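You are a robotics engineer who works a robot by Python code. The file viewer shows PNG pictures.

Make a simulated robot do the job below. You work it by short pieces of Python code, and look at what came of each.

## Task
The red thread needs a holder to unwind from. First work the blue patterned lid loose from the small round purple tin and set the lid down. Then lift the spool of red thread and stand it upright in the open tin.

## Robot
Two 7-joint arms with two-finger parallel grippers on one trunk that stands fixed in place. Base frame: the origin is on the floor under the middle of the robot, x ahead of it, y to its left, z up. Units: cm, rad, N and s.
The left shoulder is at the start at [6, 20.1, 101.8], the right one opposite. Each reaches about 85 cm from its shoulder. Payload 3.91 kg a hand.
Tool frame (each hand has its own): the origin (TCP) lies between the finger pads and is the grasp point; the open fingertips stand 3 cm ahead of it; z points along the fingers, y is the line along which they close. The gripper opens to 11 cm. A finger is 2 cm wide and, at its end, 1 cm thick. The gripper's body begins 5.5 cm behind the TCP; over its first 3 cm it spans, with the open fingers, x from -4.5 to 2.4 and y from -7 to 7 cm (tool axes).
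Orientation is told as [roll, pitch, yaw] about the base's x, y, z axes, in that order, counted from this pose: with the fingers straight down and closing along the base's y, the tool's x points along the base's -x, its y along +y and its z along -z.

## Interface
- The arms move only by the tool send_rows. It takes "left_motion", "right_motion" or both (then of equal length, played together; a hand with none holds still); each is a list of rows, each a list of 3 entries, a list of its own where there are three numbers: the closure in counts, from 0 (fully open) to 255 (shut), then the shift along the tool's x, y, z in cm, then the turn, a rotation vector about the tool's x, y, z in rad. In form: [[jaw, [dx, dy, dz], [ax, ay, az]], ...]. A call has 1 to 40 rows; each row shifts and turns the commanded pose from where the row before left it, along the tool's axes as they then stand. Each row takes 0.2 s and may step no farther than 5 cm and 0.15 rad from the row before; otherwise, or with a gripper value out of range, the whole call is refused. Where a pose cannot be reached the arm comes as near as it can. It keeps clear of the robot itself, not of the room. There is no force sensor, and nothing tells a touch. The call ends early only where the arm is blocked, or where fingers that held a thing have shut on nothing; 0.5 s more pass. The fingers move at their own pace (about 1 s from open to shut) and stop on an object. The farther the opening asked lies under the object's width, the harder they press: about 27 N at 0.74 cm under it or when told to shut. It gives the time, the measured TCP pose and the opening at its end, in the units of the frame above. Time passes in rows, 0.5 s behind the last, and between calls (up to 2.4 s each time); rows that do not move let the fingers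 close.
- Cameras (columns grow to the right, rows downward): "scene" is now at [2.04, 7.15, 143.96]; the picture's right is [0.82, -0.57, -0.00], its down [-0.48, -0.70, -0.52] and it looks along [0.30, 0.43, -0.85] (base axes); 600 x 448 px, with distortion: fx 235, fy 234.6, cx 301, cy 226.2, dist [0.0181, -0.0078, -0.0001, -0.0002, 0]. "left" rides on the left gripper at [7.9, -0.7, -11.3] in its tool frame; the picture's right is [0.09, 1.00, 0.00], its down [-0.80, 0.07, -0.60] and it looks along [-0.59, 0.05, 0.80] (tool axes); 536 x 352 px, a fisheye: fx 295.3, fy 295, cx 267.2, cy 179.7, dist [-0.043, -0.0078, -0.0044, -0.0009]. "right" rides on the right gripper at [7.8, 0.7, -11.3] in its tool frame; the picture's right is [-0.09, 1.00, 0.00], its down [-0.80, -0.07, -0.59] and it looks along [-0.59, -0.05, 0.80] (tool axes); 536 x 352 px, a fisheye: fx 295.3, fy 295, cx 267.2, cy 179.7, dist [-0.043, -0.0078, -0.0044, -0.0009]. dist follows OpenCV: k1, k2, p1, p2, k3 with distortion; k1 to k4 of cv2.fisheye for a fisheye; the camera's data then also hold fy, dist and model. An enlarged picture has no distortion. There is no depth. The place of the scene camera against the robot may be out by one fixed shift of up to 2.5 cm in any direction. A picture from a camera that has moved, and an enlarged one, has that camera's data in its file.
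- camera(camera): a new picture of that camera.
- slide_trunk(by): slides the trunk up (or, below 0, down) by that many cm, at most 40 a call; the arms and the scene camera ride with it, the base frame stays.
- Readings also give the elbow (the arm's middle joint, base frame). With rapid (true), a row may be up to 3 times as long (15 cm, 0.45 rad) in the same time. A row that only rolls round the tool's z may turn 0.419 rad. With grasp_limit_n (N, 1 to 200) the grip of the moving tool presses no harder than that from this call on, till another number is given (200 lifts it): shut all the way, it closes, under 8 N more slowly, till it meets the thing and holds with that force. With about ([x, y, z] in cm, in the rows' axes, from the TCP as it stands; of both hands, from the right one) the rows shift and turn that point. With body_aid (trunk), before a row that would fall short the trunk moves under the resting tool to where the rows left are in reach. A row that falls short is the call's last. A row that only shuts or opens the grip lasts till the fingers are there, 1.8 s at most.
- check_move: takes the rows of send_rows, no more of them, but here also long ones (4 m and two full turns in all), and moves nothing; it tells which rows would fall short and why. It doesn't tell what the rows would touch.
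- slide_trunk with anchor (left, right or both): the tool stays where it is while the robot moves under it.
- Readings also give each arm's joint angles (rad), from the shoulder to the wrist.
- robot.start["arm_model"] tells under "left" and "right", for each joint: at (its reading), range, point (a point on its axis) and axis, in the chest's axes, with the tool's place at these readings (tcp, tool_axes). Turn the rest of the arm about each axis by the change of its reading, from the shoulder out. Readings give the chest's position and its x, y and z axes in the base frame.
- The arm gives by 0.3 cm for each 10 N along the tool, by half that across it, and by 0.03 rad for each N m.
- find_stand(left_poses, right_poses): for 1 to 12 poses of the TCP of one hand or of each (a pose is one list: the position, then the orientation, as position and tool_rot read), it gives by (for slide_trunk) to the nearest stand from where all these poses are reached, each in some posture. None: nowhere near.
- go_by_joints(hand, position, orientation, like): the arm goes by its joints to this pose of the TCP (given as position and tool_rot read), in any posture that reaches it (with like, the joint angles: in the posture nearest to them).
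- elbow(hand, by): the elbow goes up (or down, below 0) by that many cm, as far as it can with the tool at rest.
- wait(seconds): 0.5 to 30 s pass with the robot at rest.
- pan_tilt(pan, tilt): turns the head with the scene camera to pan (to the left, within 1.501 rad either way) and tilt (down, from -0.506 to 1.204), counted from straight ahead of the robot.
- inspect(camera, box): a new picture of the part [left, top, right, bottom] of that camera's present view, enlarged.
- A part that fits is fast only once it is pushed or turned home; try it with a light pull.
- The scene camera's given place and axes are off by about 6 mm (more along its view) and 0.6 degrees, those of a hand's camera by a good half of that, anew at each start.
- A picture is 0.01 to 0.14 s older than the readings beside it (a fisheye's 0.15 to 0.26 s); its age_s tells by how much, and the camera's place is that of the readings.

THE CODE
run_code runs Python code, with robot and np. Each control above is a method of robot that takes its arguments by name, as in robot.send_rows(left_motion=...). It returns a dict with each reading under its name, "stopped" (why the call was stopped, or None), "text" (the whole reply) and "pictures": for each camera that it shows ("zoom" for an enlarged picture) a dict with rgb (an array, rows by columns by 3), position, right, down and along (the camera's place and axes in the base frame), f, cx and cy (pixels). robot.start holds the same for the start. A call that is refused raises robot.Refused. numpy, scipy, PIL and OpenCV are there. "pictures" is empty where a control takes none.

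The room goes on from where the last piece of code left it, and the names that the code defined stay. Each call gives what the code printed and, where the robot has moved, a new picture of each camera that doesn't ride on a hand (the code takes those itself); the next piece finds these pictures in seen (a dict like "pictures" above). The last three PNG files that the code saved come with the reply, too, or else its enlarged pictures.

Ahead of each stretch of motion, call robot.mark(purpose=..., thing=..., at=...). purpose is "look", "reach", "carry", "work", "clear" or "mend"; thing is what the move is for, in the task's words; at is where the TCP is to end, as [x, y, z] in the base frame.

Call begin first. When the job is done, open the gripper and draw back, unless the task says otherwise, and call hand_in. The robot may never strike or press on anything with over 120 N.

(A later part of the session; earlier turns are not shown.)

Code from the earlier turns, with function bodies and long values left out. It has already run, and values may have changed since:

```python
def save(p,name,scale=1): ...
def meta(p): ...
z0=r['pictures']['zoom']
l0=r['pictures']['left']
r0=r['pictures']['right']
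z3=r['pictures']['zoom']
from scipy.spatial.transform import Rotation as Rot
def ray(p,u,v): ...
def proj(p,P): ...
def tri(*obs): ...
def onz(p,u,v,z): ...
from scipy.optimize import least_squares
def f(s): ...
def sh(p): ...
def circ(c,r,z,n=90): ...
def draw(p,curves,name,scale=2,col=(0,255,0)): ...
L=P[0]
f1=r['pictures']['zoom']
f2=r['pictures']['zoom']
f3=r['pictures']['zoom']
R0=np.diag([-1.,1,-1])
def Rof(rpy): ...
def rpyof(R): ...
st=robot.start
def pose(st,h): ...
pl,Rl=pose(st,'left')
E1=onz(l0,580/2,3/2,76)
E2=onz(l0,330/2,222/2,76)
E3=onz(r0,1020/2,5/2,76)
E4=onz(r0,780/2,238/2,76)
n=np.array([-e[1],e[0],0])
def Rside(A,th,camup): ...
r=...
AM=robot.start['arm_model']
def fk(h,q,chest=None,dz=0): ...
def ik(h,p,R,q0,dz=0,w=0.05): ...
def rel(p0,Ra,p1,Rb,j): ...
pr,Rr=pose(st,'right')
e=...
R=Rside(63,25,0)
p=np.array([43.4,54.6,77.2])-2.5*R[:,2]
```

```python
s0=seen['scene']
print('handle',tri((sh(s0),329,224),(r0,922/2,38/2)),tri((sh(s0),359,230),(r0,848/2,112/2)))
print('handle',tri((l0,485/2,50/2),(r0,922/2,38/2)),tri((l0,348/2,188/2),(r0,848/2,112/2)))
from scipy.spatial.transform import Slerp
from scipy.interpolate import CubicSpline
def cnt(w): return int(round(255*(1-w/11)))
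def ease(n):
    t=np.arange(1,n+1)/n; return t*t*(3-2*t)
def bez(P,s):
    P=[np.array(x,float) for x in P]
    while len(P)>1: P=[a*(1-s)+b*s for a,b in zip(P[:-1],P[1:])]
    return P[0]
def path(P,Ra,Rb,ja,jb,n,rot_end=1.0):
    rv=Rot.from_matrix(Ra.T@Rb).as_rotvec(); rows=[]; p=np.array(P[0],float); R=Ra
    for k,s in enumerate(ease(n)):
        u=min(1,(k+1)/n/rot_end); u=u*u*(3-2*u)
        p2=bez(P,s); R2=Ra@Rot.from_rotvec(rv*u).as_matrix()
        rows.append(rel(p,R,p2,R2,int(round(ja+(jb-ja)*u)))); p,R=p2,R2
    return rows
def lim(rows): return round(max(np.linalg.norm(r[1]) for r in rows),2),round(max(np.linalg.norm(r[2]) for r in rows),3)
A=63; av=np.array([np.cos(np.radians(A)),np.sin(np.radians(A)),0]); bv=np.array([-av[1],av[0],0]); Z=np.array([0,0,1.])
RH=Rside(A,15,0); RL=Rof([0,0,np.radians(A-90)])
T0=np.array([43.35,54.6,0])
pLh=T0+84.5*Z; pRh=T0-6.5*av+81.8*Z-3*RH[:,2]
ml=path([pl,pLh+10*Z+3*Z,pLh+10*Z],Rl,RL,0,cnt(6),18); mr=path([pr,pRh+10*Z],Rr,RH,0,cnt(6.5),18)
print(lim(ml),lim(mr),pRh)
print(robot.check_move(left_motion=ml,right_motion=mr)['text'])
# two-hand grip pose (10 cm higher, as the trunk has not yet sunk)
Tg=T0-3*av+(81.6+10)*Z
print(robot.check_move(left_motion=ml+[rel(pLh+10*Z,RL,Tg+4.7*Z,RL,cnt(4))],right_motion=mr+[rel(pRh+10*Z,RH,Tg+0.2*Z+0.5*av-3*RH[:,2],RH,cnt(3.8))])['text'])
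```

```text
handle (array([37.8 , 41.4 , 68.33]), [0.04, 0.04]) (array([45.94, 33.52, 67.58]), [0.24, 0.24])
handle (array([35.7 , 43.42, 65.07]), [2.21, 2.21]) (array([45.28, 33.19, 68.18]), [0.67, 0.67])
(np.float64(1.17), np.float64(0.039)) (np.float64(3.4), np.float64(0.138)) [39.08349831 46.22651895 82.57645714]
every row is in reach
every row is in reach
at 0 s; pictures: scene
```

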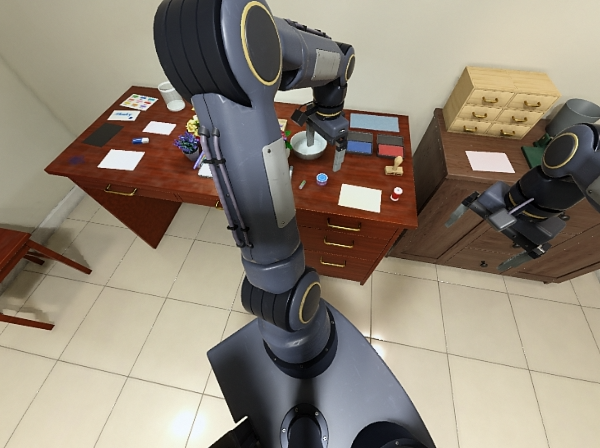

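```python
print('leaf',tri((sh(z0),51,154),(l0,883/2,260/2)))
def show(r): 
    print(r['stopped']); print(r['text'])
robot.mark(purpose='reach',thing='blue patterned lid of the purple tin',at=list(map(float,pLh)))
st=robot.slide_trunk(by=-10); show(st)
pl,Rl=pose(st,'left'); pr,Rr=pose(st,'right')
ml=path([pl,pLh+3*Z,pLh],Rl,RL,0,cnt(6),18); mr=path([pr,pRh-8*av+2*Z,pRh],Rr,RH,0,cnt(6.5),18)
c=robot.check_move(left_motion=ml,right_motion=mr)['text']; print(c,lim(mr))
if c.startswith('every row'):
    st=robot.send_rows(left_motion=ml,right_motion=mr); show(st)
    l1=robot.camera(camera='left')['pictures']['left']; save(l1,'l1.png',2)
    r1=robot.camera(camera='right')['pictures']['right']; save(r1,'r1.png',2)
```

```text
leaf (array([39.11, 67.47, 84.81]), [0.13, 0.13])
None
time_s: 1.8
left_position: [36.27, 47.29, 89.97]
left_tool_rot: [-0.002, 0.003, 0.0]
left_opening: 11.0
left_joint angles: [0.489, 0.15, -0.08, 1.63, -0.304, 1.187, -0.478]
left_elbow: [10.31, 33.71, 122.74]
right_position: [44.21, 6.72, 92.46]
right_tool_rot: [-0.002, 0.004, -0.001]
right_opening: 10.99
right_joint angles: [-0.782, 0.724, -0.124, 1.333, -0.194, 1.316, 0.75]
right_elbow: [22.0, -14.15, 120.63]
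trunk travel left (down, up): [-36.2, 22.8]
chest position: [0.06, 0.05, 91.76]
chest axes: [[1.0, 0.0, -0.0015], [0.0, 1.0, -0.0012], [0.0015, 0.0012, 1.0]]
head pan, tilt: [0.965, 1.018]
every row is in reach (np.float64(4.01), np.float64(0.138))
None
time_s: 6.7
left_position: [43.25, 54.41, 84.6]
left_tool_rot: [-0.001, 0.002, -0.469]
left_opening: 6.09
left_joint angles: [0.614, 0.475, -0.03, 1.278, -0.288, 1.189, -1.028]
left_elbow: [18.88, 38.49, 117.05]
right_position: [38.81, 46.22, 82.68]
right_tool_rot: [-0.001, -1.308, 1.099]
right_opening: 6.71
right_joint angles: [-1.477, 1.545, -0.738, 1.175, -0.225, -0.459, 0.846]
right_elbow: [9.15, 10.91, 104.34]
left joints allow a turn about the tool's z of: [2.094, -1.92]
right joints allow a turn about the tool's z of: [5.236, 0.0]
trunk travel left (down, up): [-36.2, 22.8]
chest position: [0.14, 0.13, 91.8]
chest axes: [[1.0, 0.0, -0.0014], [0.0, 1.0, -0.0023], [0.0014, 0.0023, 1.0]]
head pan, tilt: [0.965, 1.018]
at 7 s; pictures: scene, l1.png, r1.png
```

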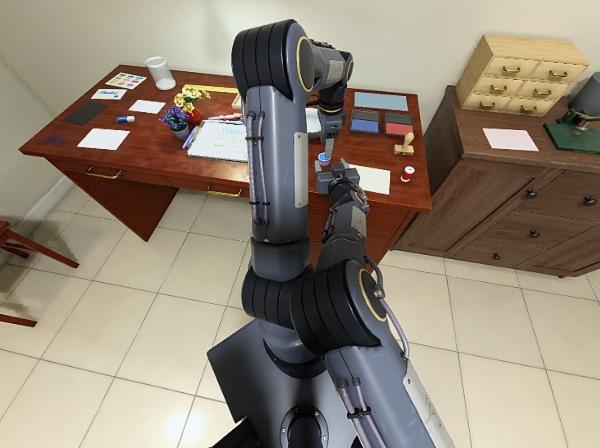

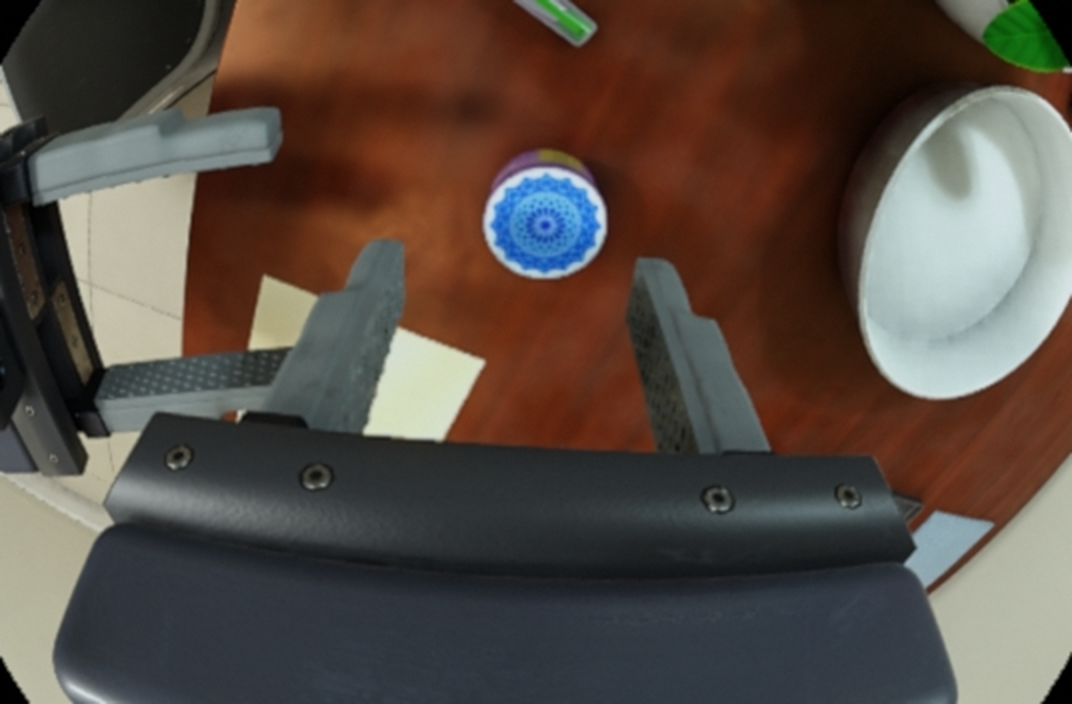

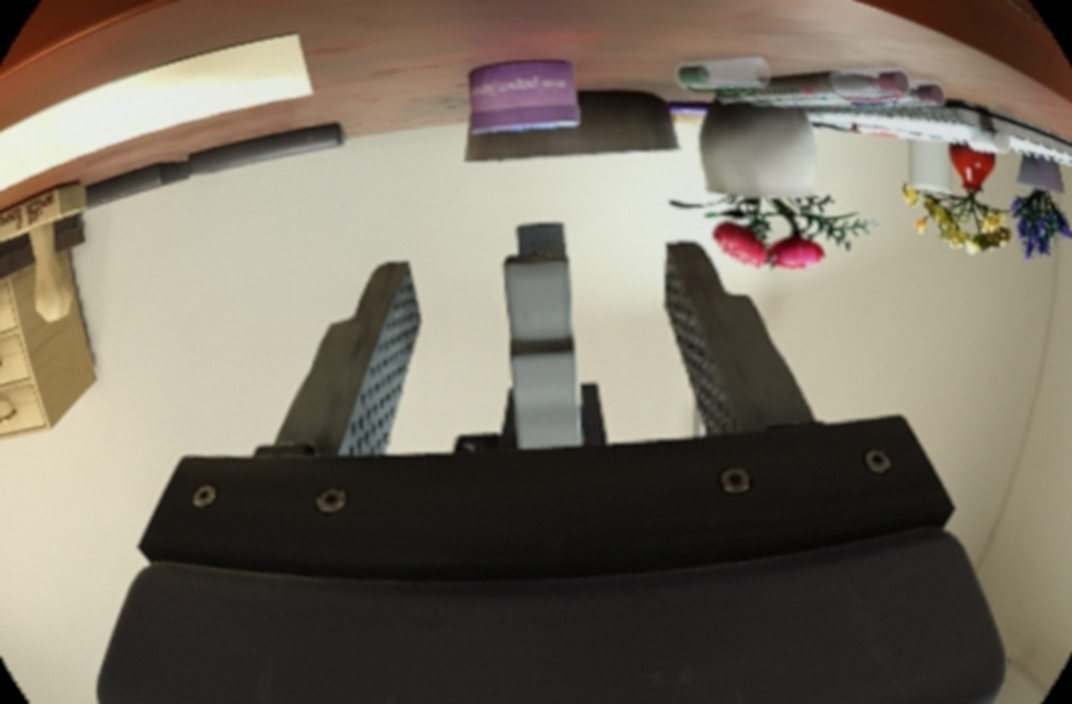

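```python
st1=st
r1a=robot.inspect(camera='right',box=[222,10,302,90])['pictures']['zoom']; save(r1a,'a.png',2)
r1b=robot.inspect(camera='right',box=[205,20,335,150])['pictures']['zoom']; save(r1b,'b.png',2)
l1a=robot.inspect(camera='left',box=[180,40,340,200])['pictures']['zoom']; save(l1a,'c.png',2)
print(meta(r1a),meta(r1b),meta(l1a))
```

```text
{'position': array([32.25, 35.02, 77.92]), 'right': array([-0.8764,  0.4737,  0.0863]), 'down': array([-0.1028, -0.3591,  0.9276]), 'along': array([0.4705, 0.8041, 0.3635]), 'f': 1514.0, 'cx': 299.3, 'cy': 1013.0, 'age_s': 0.218} {'position': array([32.25, 35.02, 77.92]), 'right': array([-0.8764,  0.4737,  0.0863]), 'down': array([-0.1028, -0.3591,  0.9276]), 'along': array([0.4705, 0.8041, 0.3635]), 'f': 1019.1, 'cx': 256.0, 'cy': 638.9, 'age_s': 0.218} {'position': array([35.89, 57.43, 96.06]), 'right': array([3.723e-01, 9.281e-01, 5.000e-04]), 'down': array([ 0.7473, -0.3001,  0.5929]), 'along': array([ 0.5504, -0.2204, -0.8053]), 'f': 872.6, 'cx': 293.4, 'cy': 472.3, 'age_s': 0.161}
at 7 s; pictures: a.png, b.png, c.png
```

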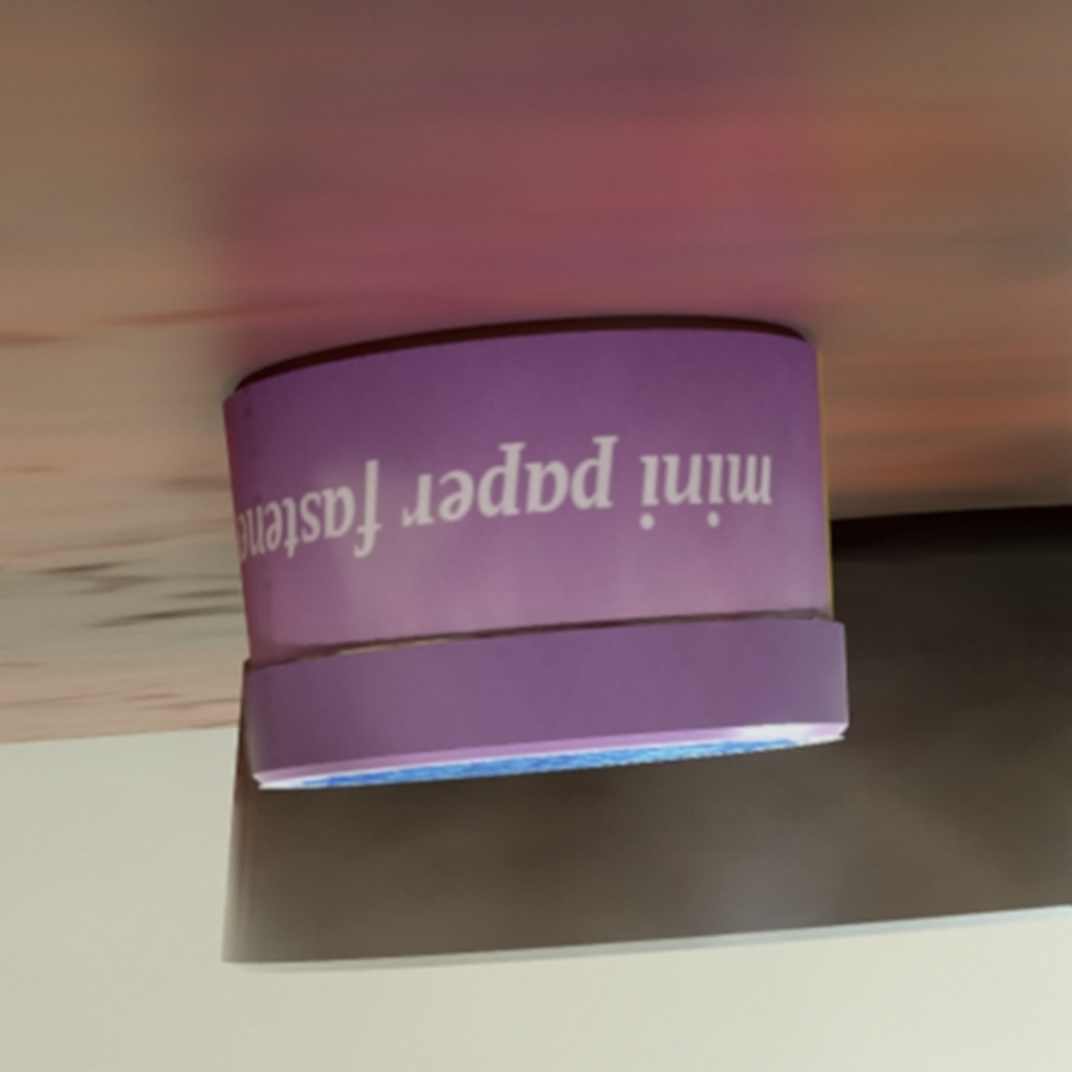

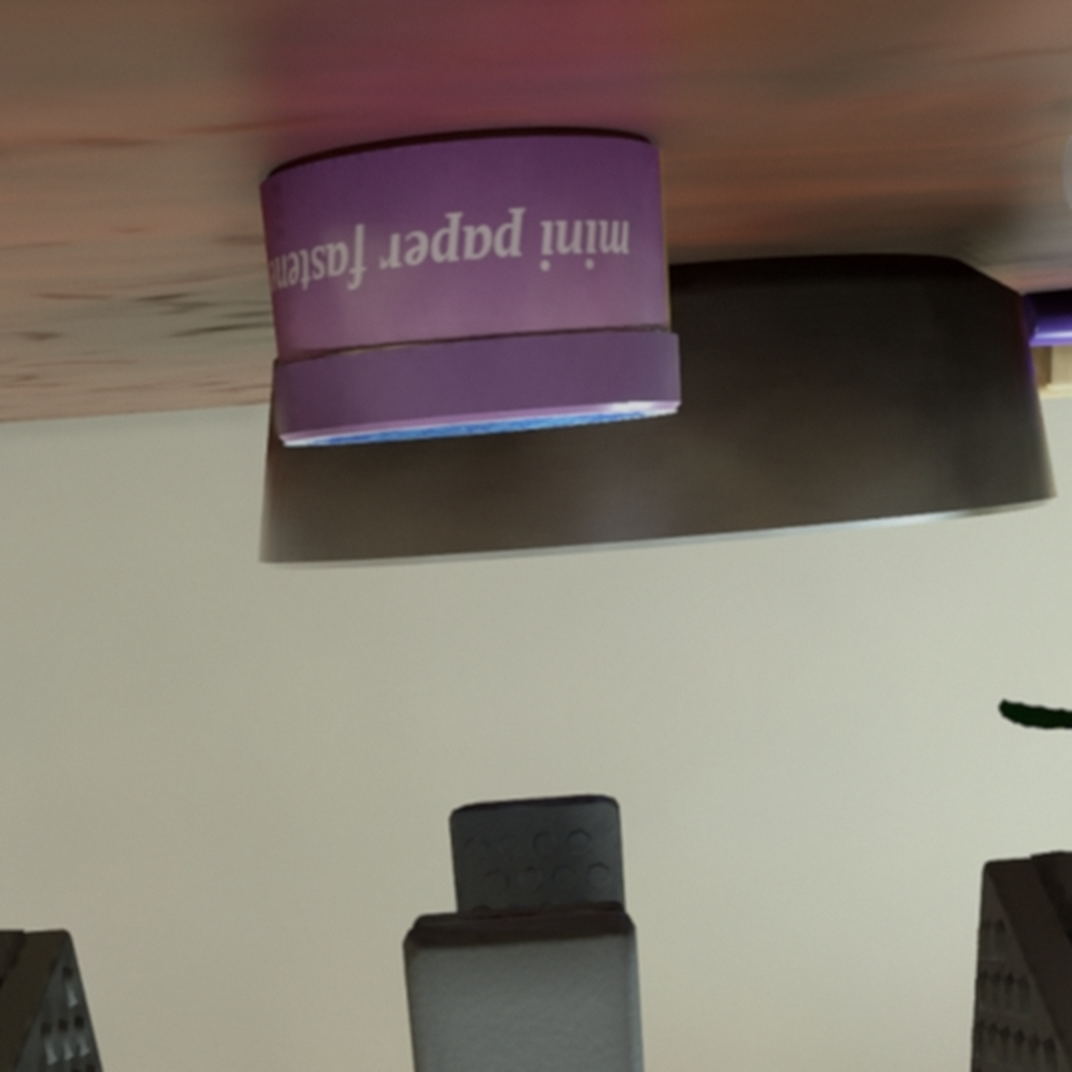

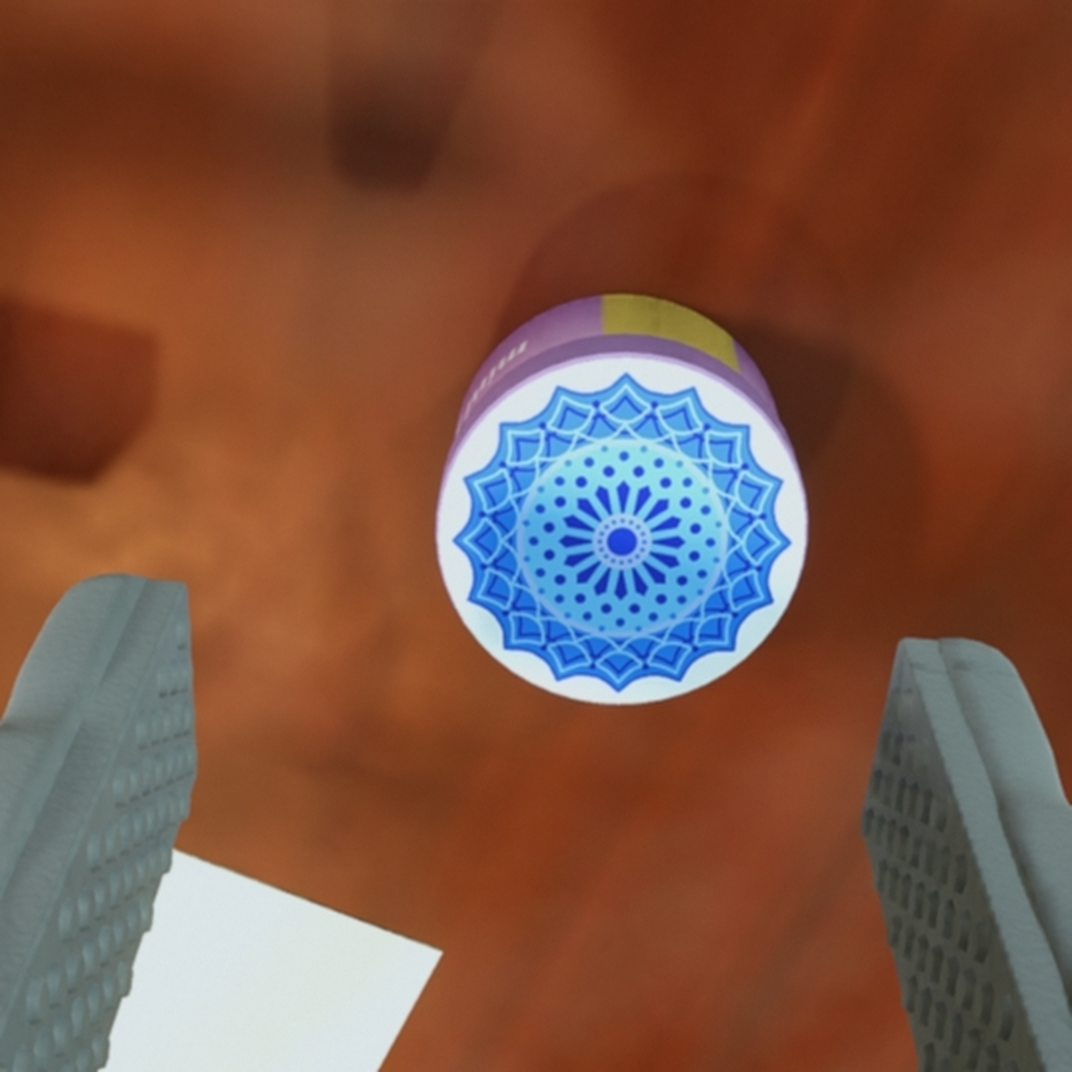

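```python
def onpl(p,u,v,P,n):
    o,d=ray(p,u,v); return o+d*((np.array(P)-o)@n)/(d@n)
def h(u,v): return ((u+0.5)/2-0.5,(v+0.5)/2-0.5)
pl,Rl=pose(st,'left'); pr,Rr=pose(st,'right')
def abz(X,O=None):
    O=pl if O is None else O
    return np.array([(X-O)@av,(X-O)@bv,X[2]]).round(2)
print('tri l0,l1',tri((z3,263,302),(l1a,*h(622,542))),'l1,r1',tri((l1a,*h(622,542)),(r1b,*h(481,427))))
print('card',tri((l0,548/2,299/2),(l1a,*h(443,952)),(r1,312/2,94/2),(r0,1017/2,197/2)))
for nm,uv in dict(botL=(262,184),botR=(661,148),skL=(274,363),skR=(678,333),topL=(282,446),topR=(679,410),bodyL=(279,358),bodyR=(670,328)).items():
    print(nm,abz(onpl(r1b,*h(*uv),pl+0.3*av,av)))
print('far tip',abz(onpl(r1b,*h(450,810),pl+3.05*av,av)),abz(onpl(r1b,*h(619,795),pl+3.05*av,av)))
print('near tip',abz(onpl(r1b,*h(412,917),pl-3.05*av,av)),abz(onpl(r1b,*h(626,901),pl-3.05*av,av)))
print('near outer',abz(onpl(r1b,*h(404,950),pl-4.0*av,av)),abz(onpl(r1b,*h(637,932),pl-4.0*av,av)))
for z in (77.5,78,78.3):
    print(z,'lid c',abz(onz(l1a,*h(622,542),z)),'dia',np.linalg.norm(onz(l1a,*h(436,526),z)-onz(l1a,*h(807,545),z)).round(2))
for uv in [(186,582),(190,812),(902,640),(863,825)]: print('ltip',abz(onz(l1a,*h(*uv),pl[2]-3.0)),abz(onz(l1a,*h(*uv),pl[2]-3.25)))
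for uv,y in [((68,930),-3.35),((985,862),3.35)]:
    X=onpl(r1b,*h(*uv),pr+3*Rr[:,2],Rr[:,2]); print('rtip',(Rr.T@(X-pr)).round(2),abz(X))
```

```text
tri l0,l1 (array([43.76, 54.74, 77.03]), [0.08, 0.08]) l1,r1 (array([43.4 , 54.86, 77.43]), [0.11, 0.11])
card (array([49.58, 49.76, 75.27]), [0.33, 0.15, 0.38, 0.6])
botL [ 0.3  -1.78 75.01]
botR [ 0.3   2.15 75.04]
skL [ 0.3  -1.87 76.61]
skR [ 0.3   2.22 76.7 ]
topL [ 0.3  -1.89 77.4 ]
topR [ 0.3   2.19 77.41]
bodyL [ 0.3  -1.81 76.57]
bodyR [ 0.3   2.15 76.64]
far tip [ 3.05 -0.71 81.61] [ 3.05  1.37 81.6 ]
near tip [-3.05 -0.75 81.69] [-3.05  1.28 81.7 ]
near outer [-4.   -0.77 81.79] [-4.    1.34 81.8 ]
77.5 lid c [ 4.70e-01 -2.00e-02  7.75e+01] dia 4.19
78 lid c [ 0.44  0.2  78.  ] dia 4.07
78.3 lid c [ 0.42  0.32 78.3 ] dia 4.01
ltip [-3.62  1.01 81.6 ] [-3.67  0.89 81.35]
ltip [-3.69 -1.42 81.6 ] [-3.74 -1.58 81.35]
ltip [ 2.86  1.02 81.6 ] [ 2.92  0.9  81.35]
ltip [ 2.87 -0.98 81.6 ] [ 2.93 -1.13 81.35]
rtip [ 1.08 -3.32  3.  ] [-6.7  -3.09 80.86]
rtip [1.02 3.72 3.  ] [-6.68  3.95 80.91]
at 7 s; pictures: none, as the robot has not moved
```

```python
tgt=pl+0.88*av-0.1*bv-4.88*Z
robot.mark(purpose='reach',thing='blue patterned lid',at=list(map(float,tgt)))
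ml=path([pl,tgt+2.5*Z,tgt],Rl,Rl,cnt(6),cnt(5.5),6)
st=robot.send_rows(left_motion=ml); show(st)
r2b=robot.inspect(camera='right',box=[215,10,315,110])['pictures']['zoom']; save(r2b,'b.png',2)
l2a=robot.inspect(camera='left',box=[180,60,340,220])['pictures']['zoom']; save(l2a,'c.png',2)
```

```text
None
time_s: 8.2
left_position: [43.91, 55.23, 79.68]
left_tool_rot: [0.006, 0.002, -0.47]
left_opening: 5.53
left_joint angles: [0.642, 0.562, -0.04, 1.286, -0.29, 1.082, -1.033]
left_elbow: [20.48, 40.2, 114.78]
right_position: [38.78, 46.24, 82.7]
right_tool_rot: [-0.001, -1.308, 1.099]
right_opening: 6.71
right_joint angles: [-1.478, 1.545, -0.738, 1.176, -0.225, -0.459, 0.845]
right_elbow: [8.97, 11.07, 104.38]
left joints allow a turn about the tool's z of: [2.094, -1.571]
trunk travel left (down, up): [-36.2, 22.8]
chest position: [0.14, 0.15, 91.8]
chest axes: [[1.0, 0.0, -0.0015], [0.0, 1.0, -0.0025], [0.0015, 0.0025, 1.0]]
head pan, tilt: [0.965, 1.018]
at 8 s; pictures: scene, b.png, c.png
```

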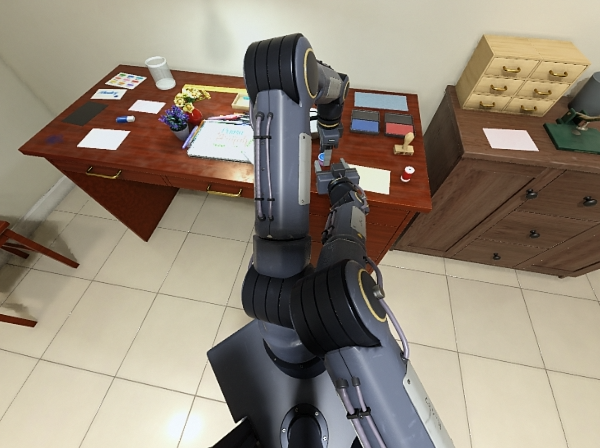

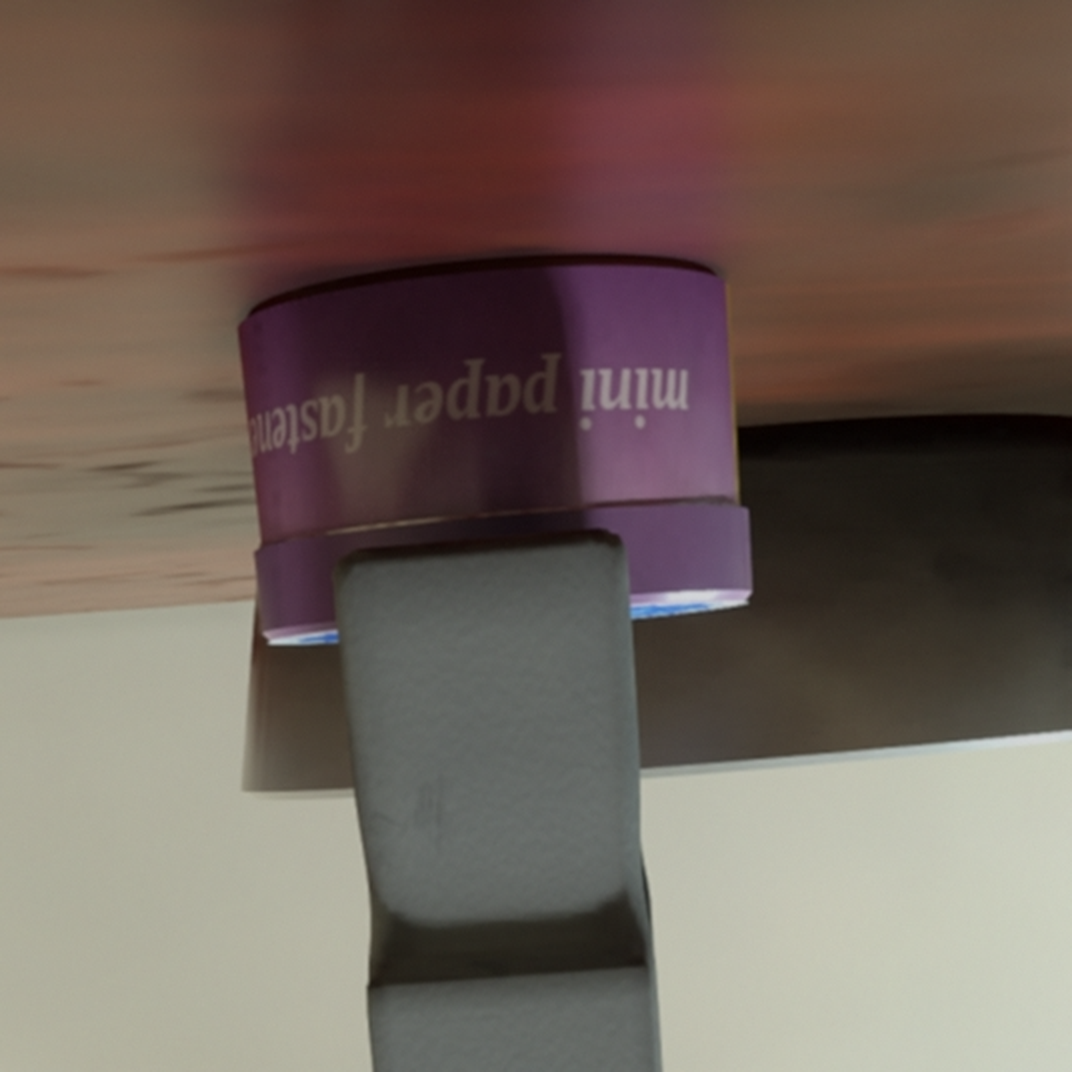

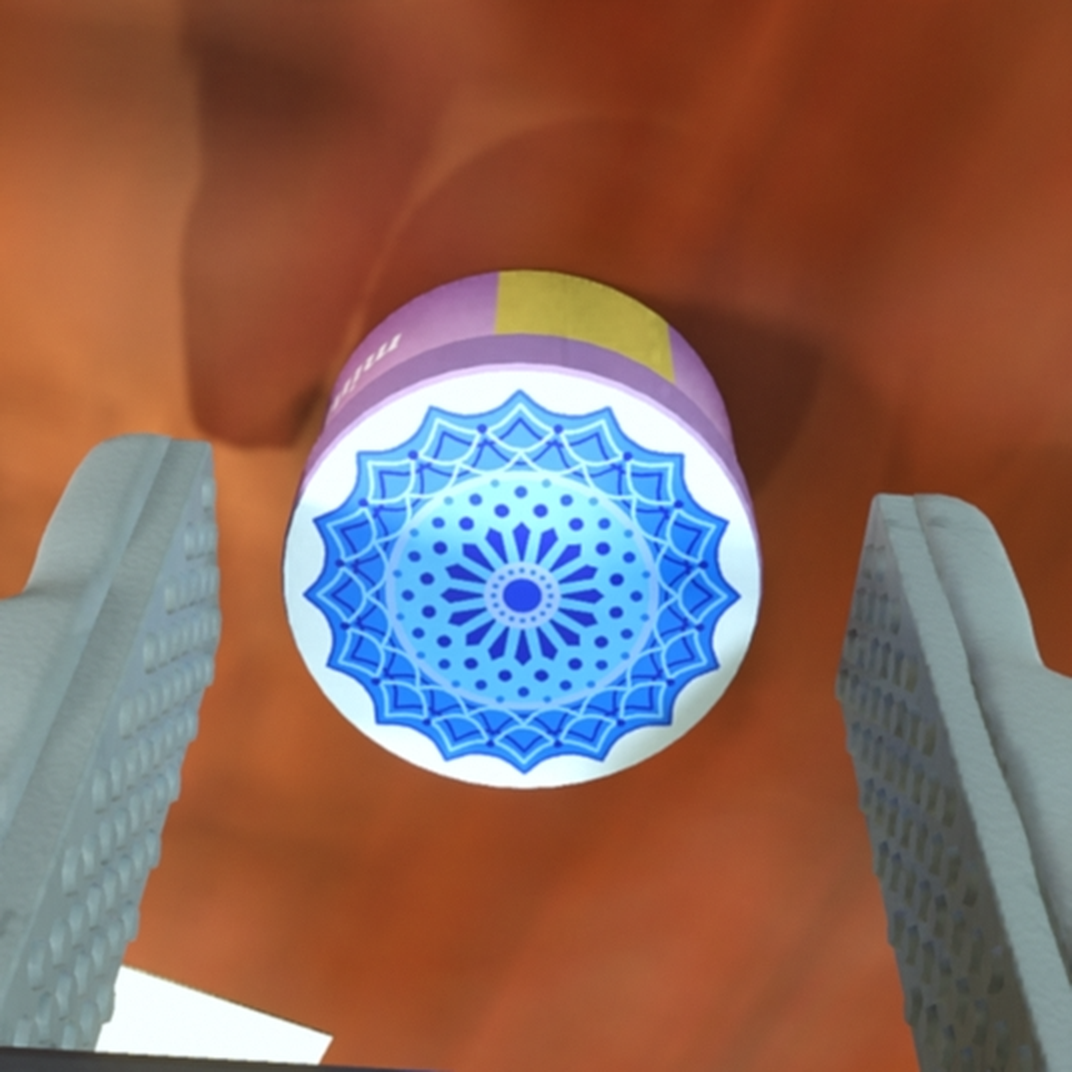

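```python
pl,Rl=pose(st,'left')
robot.mark(purpose='reach',thing='blue patterned lid',at=list(map(float,pl-0.1*Z)))
st=robot.send_rows(left_motion=[[cnt(4.9),[0.03,-0.05,0.1],[0,0,0]],[255,[0,0,0],[0,0,0]]]); show(st)
st_grip=st
r2b=robot.inspect(camera='right',box=[215,10,315,110])['pictures']['zoom']; save(r2b,'b.png',2)
l2a=robot.inspect(camera='left',box=[180,60,340,220])['pictures']['zoom']; save(l2a,'c.png',2)
```

```text
None
time_s: 9.5
left_position: [43.9, 55.23, 79.65]
left_tool_rot: [0.001, -0.001, -0.469]
left_opening: 4.08
left_joint angles: [0.646, 0.564, -0.037, 1.285, -0.284, 1.084, -1.038]
left_elbow: [20.7, 40.25, 115.04]
right_position: [38.78, 46.24, 82.7]
right_tool_rot: [-0.001, -1.308, 1.099]
right_opening: 6.71
right_joint angles: [-1.478, 1.545, -0.738, 1.176, -0.225, -0.459, 0.845]
right_elbow: [8.97, 11.07, 104.38]
left joints allow a turn about the tool's z of: [2.094, -1.571]
trunk travel left (down, up): [-36.2, 22.8]
chest position: [0.14, 0.14, 91.8]
chest axes: [[1.0, 0.0, -0.0014], [0.0, 1.0, -0.0024], [0.0014, 0.0024, 1.0]]
head pan, tilt: [0.965, 1.018]
at 10 s; pictures: scene, b.png, c.png
```

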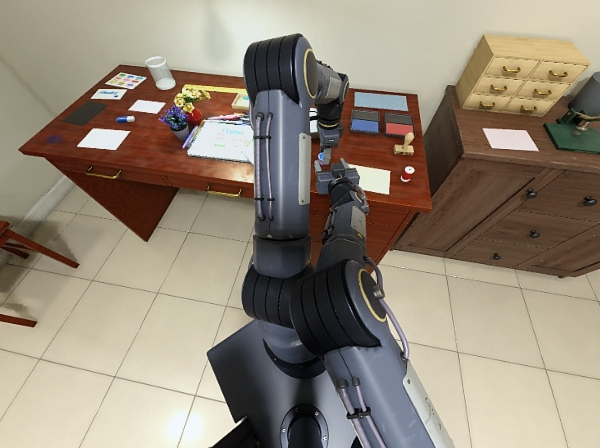

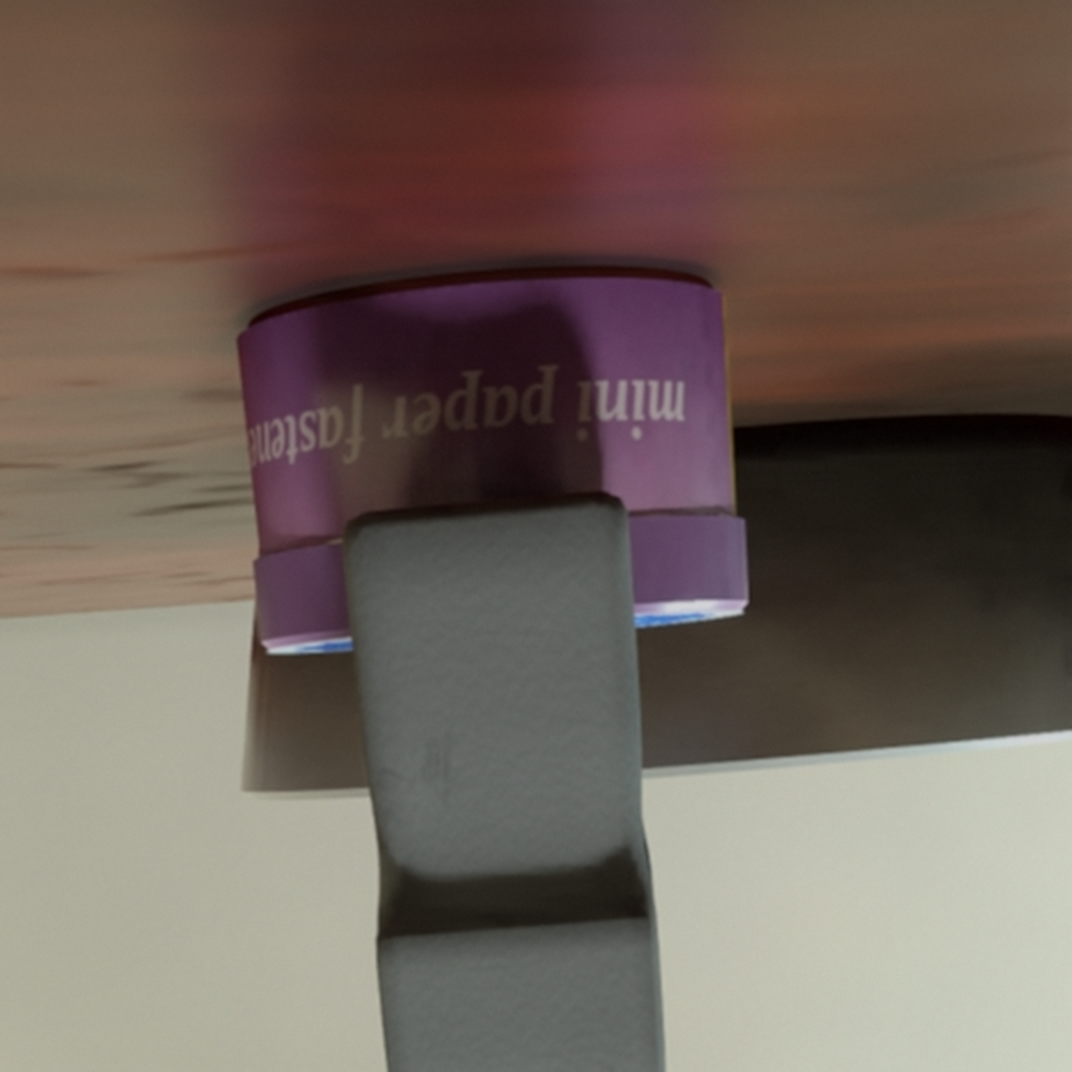

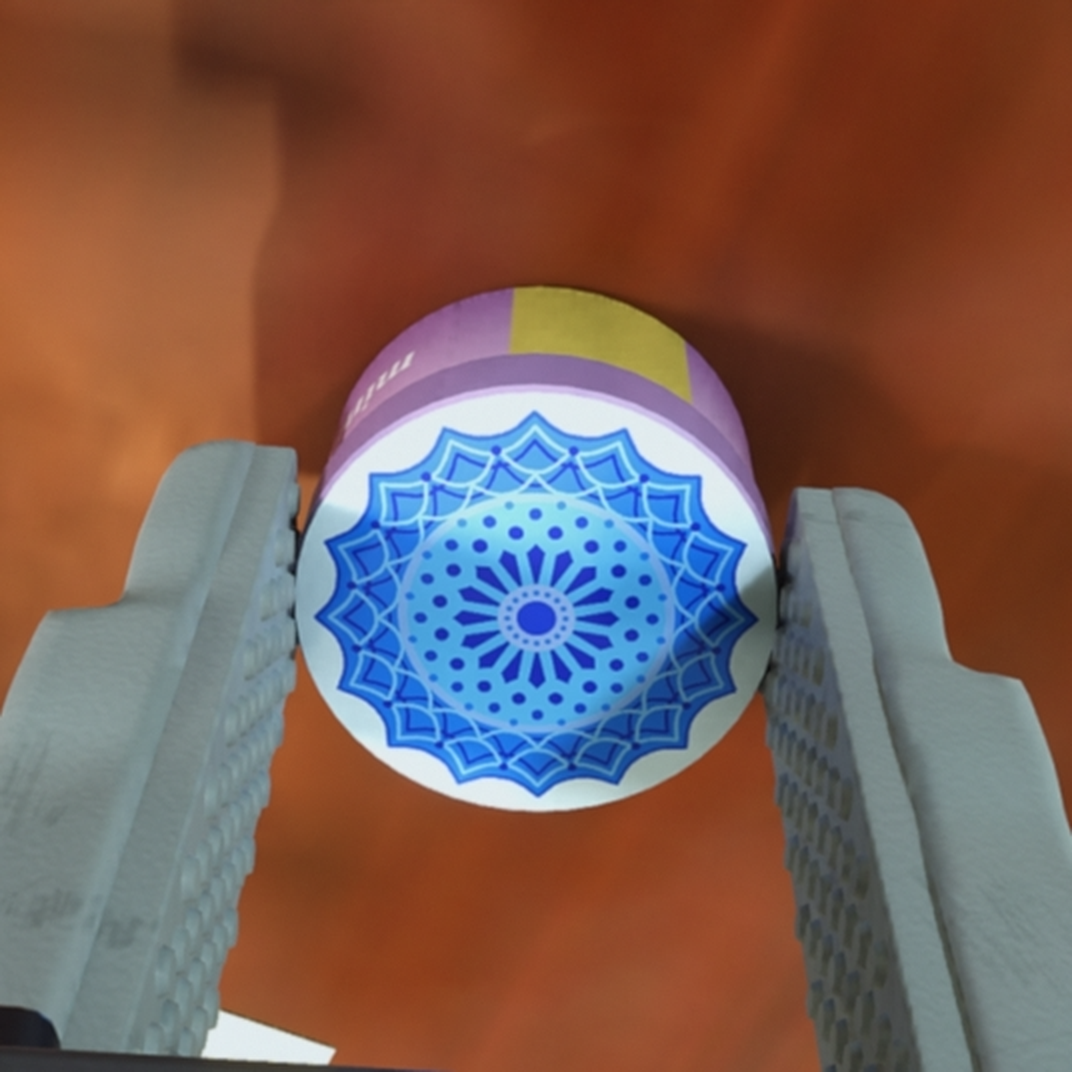

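```python
rr=robot.inspect(camera='right',box=[215,10,315,110]); print(rr['text']); r2b=rr['pictures']['zoom']; save(r2b,'b.png',2)
l2a=robot.inspect(camera='left',box=[180,60,340,220])['pictures']['zoom']; save(l2a,'c.png',2)
```

```text
4.22 times; it has an f, cx and cy of its own
at 10 s; pictures: b.png, c.png
```

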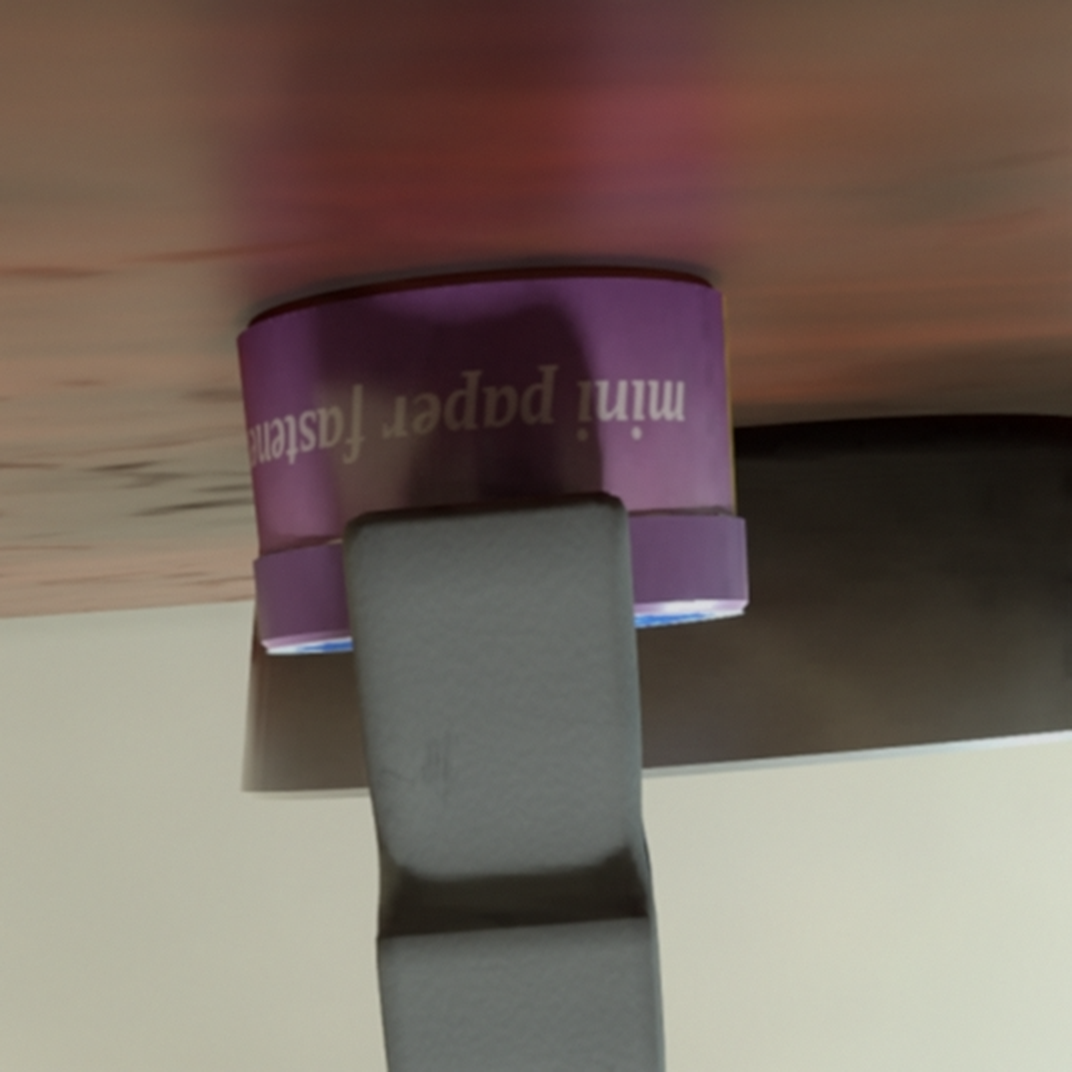

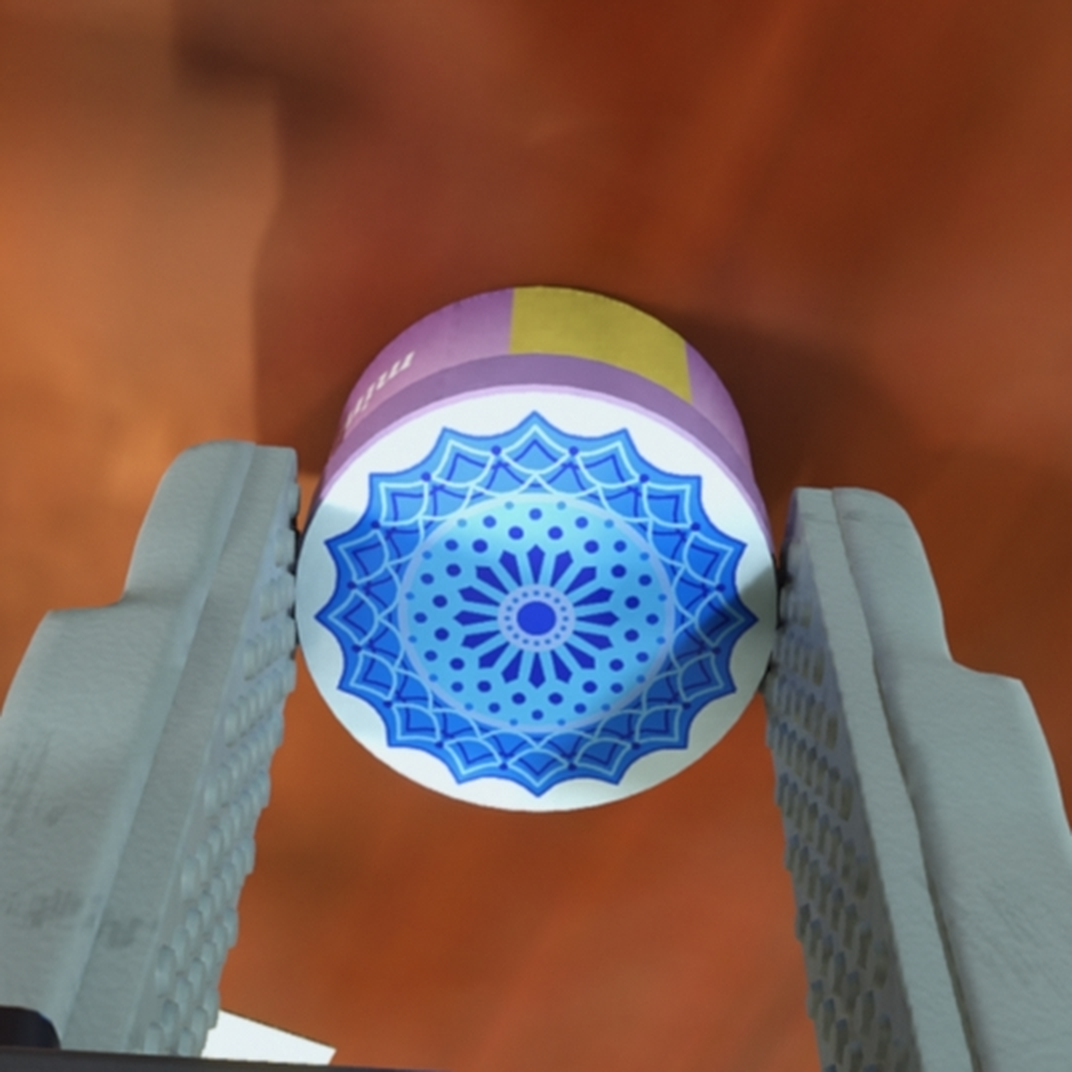

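```python
pl1,_=pose(st1,'left')
print('right top corner in left cam',abz(onz(l1,275/2,160/2,82.81),pl1))
for uv in [(183,340),(195,180),(218,70)]: print('edge',abz(onz(l1,uv[0]/2,uv[1]/2,75),pl1))
pl,Rl=pose(st,'left'); pr,Rr=pose(st,'right')
TIN0=pl.copy()
tl=pl-3.5*av+4.65*Z; tr=pr+4.3*av-0.3*bv-1.9*Z
ml=path([pl,pl+4.65*Z,tl],RL,RL,255,255,7); mr=path([pr,tr-2*av,tr],RH,RH,cnt(6.5),cnt(5.8),7)
c=robot.check_move(left_motion=ml,right_motion=mr)['text']; print(c)
def pics(boxr=[195,70,345,220]):
    a=robot.inspect(camera='right',box=boxr)['pictures']['zoom']; save(a,'b.png',2)
    b=robot.inspect(camera='left',box=[170,50,350,230])['pictures']['zoom']; save(b,'c.png',2)
    return a,b
if c.startswith('every row'):
    robot.mark(purpose='carry',thing='purple tin, into the holding hand',at=list(map(float,tl)))
    st=robot.send_rows(left_motion=ml,right_motion=mr); show(st)
    r3,l3=pics()
```

```text
right top corner in left cam [-6.7   3.74 82.81]
edge [-16.89  -7.88  75.  ]
edge [-14.28   0.54  75.  ]
edge [-12.67   5.24  75.  ]
every row is in reach
stopped in row 7 (left hand): the held thing left the tool; the commanded pose is now the measured one
time_s: 11.2
left_position: [42.13, 52.23, 84.29]
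left_tool_rot: [0.003, -0.003, -0.469]
left_opening: 0.0
left_joint angles: [0.593, 0.421, -0.035, 1.395, -0.298, 1.131, -0.991]
left_elbow: [17.74, 38.32, 118.17]
right_position: [41.0, 49.78, 80.67]
right_tool_rot: [-0.001, -1.313, 1.096]
right_opening: 5.8
right_joint angles: [-1.372, 1.662, -0.712, 0.904, -0.239, -0.342, 0.845]
right_elbow: [12.76, 11.89, 100.31]
left joints allow a turn about the tool's z of: [2.094, -1.047]
right joints allow a turn about the tool's z of: [5.236, 0.0]
trunk travel left (down, up): [-36.2, 22.8]
chest position: [0.14, 0.14, 91.8]
chest axes: [[1.0, 0.0, -0.0014], [0.0, 1.0, -0.0024], [0.0014, 0.0024, 1.0]]
head pan, tilt: [0.965, 1.018]
stopped in row 7 (left hand): the held thing left the tool; the commanded pose is now the measured one
at 11 s; pictures: scene, b.png, c.png
```

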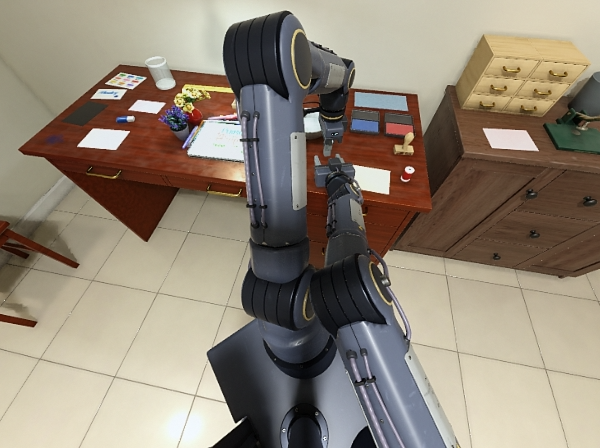

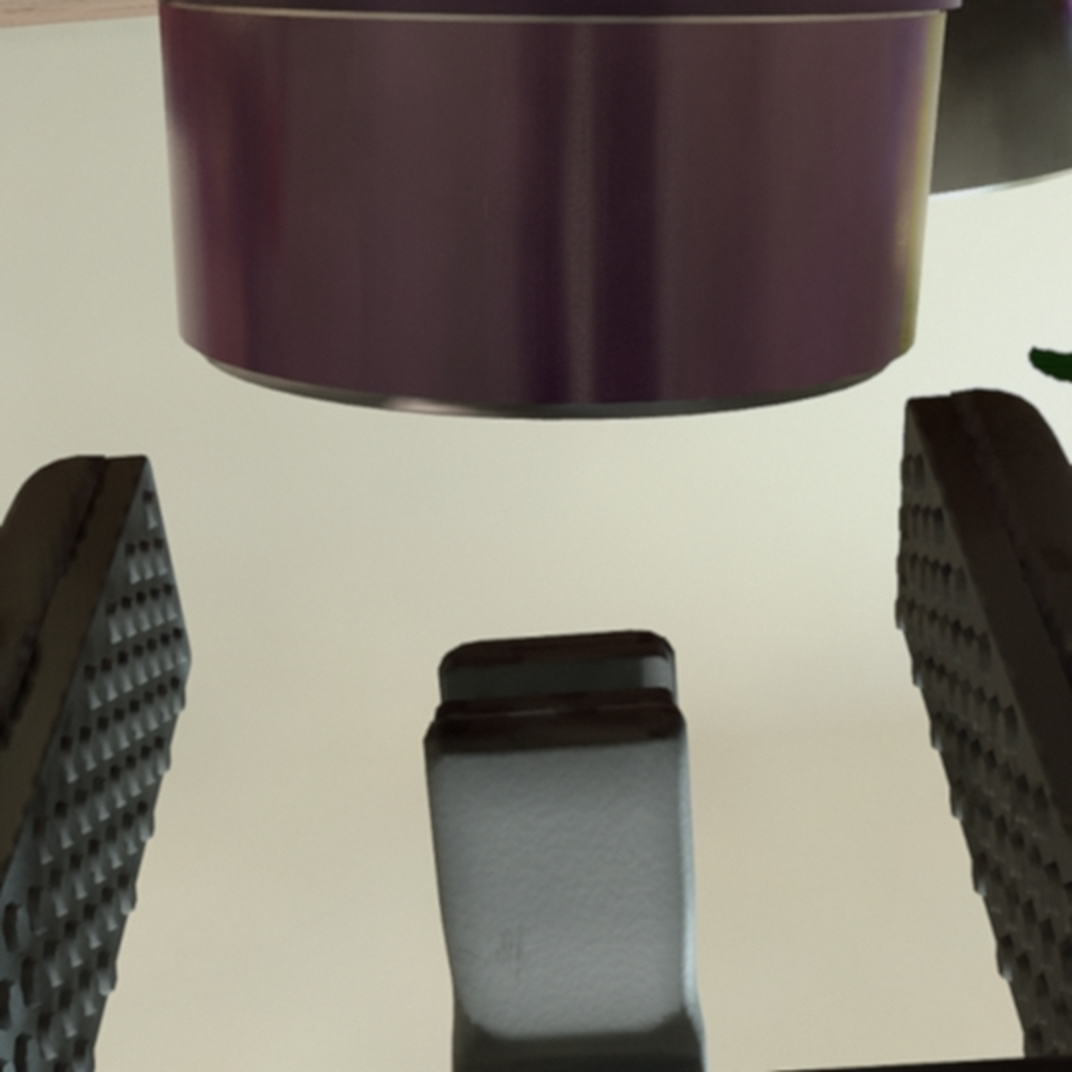

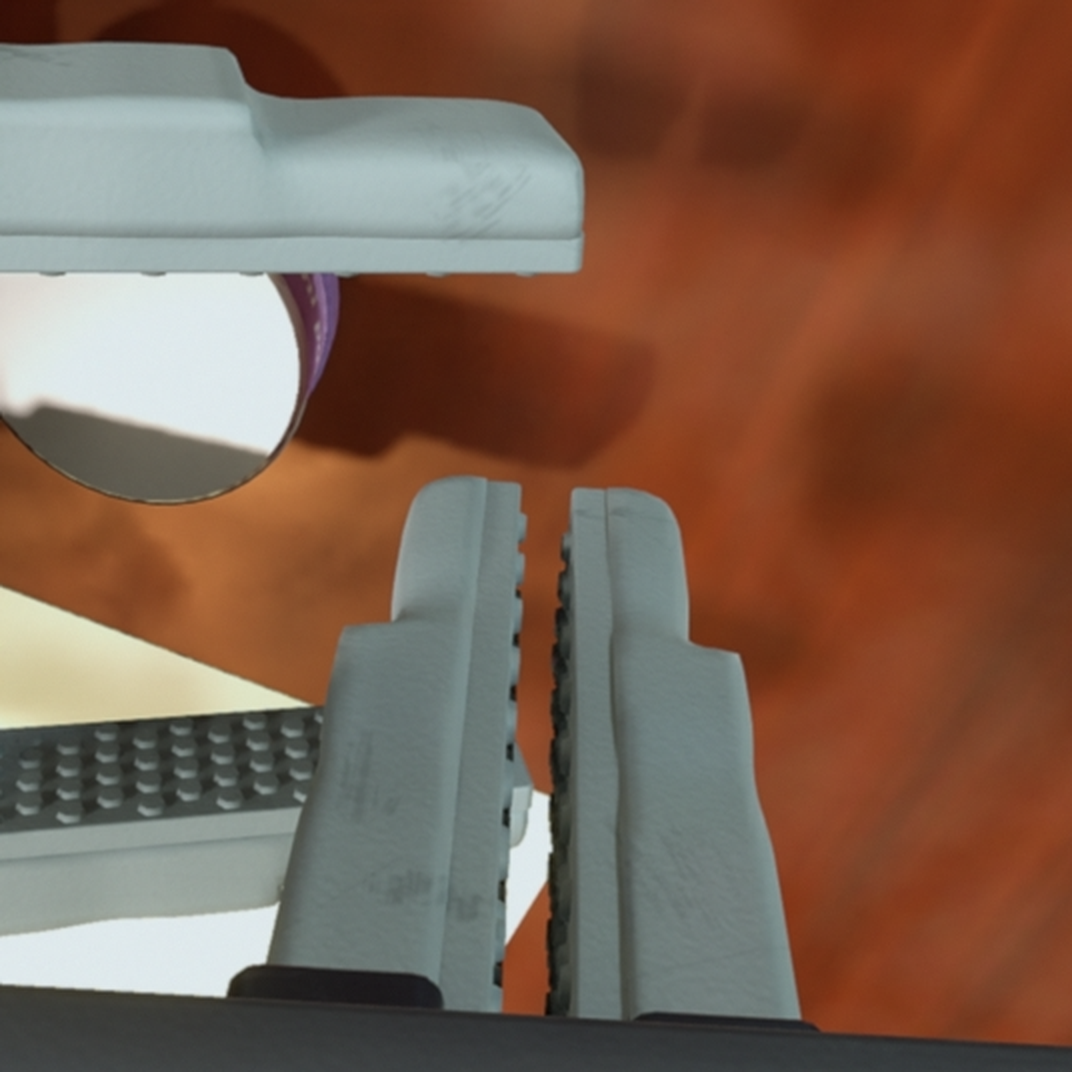

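```python
l4=robot.camera(camera='left')['pictures']['left']; save(l4,'l1.png',2)
r4=robot.camera(camera='right')['pictures']['right']; save(r4,'r1.png',2)
r4a=robot.inspect(camera='right',box=[195,20,345,170])['pictures']['zoom']; save(r4a,'b.png',2)
```

```text
at 11 s; pictures: l1.png, r1.png, b.png
```

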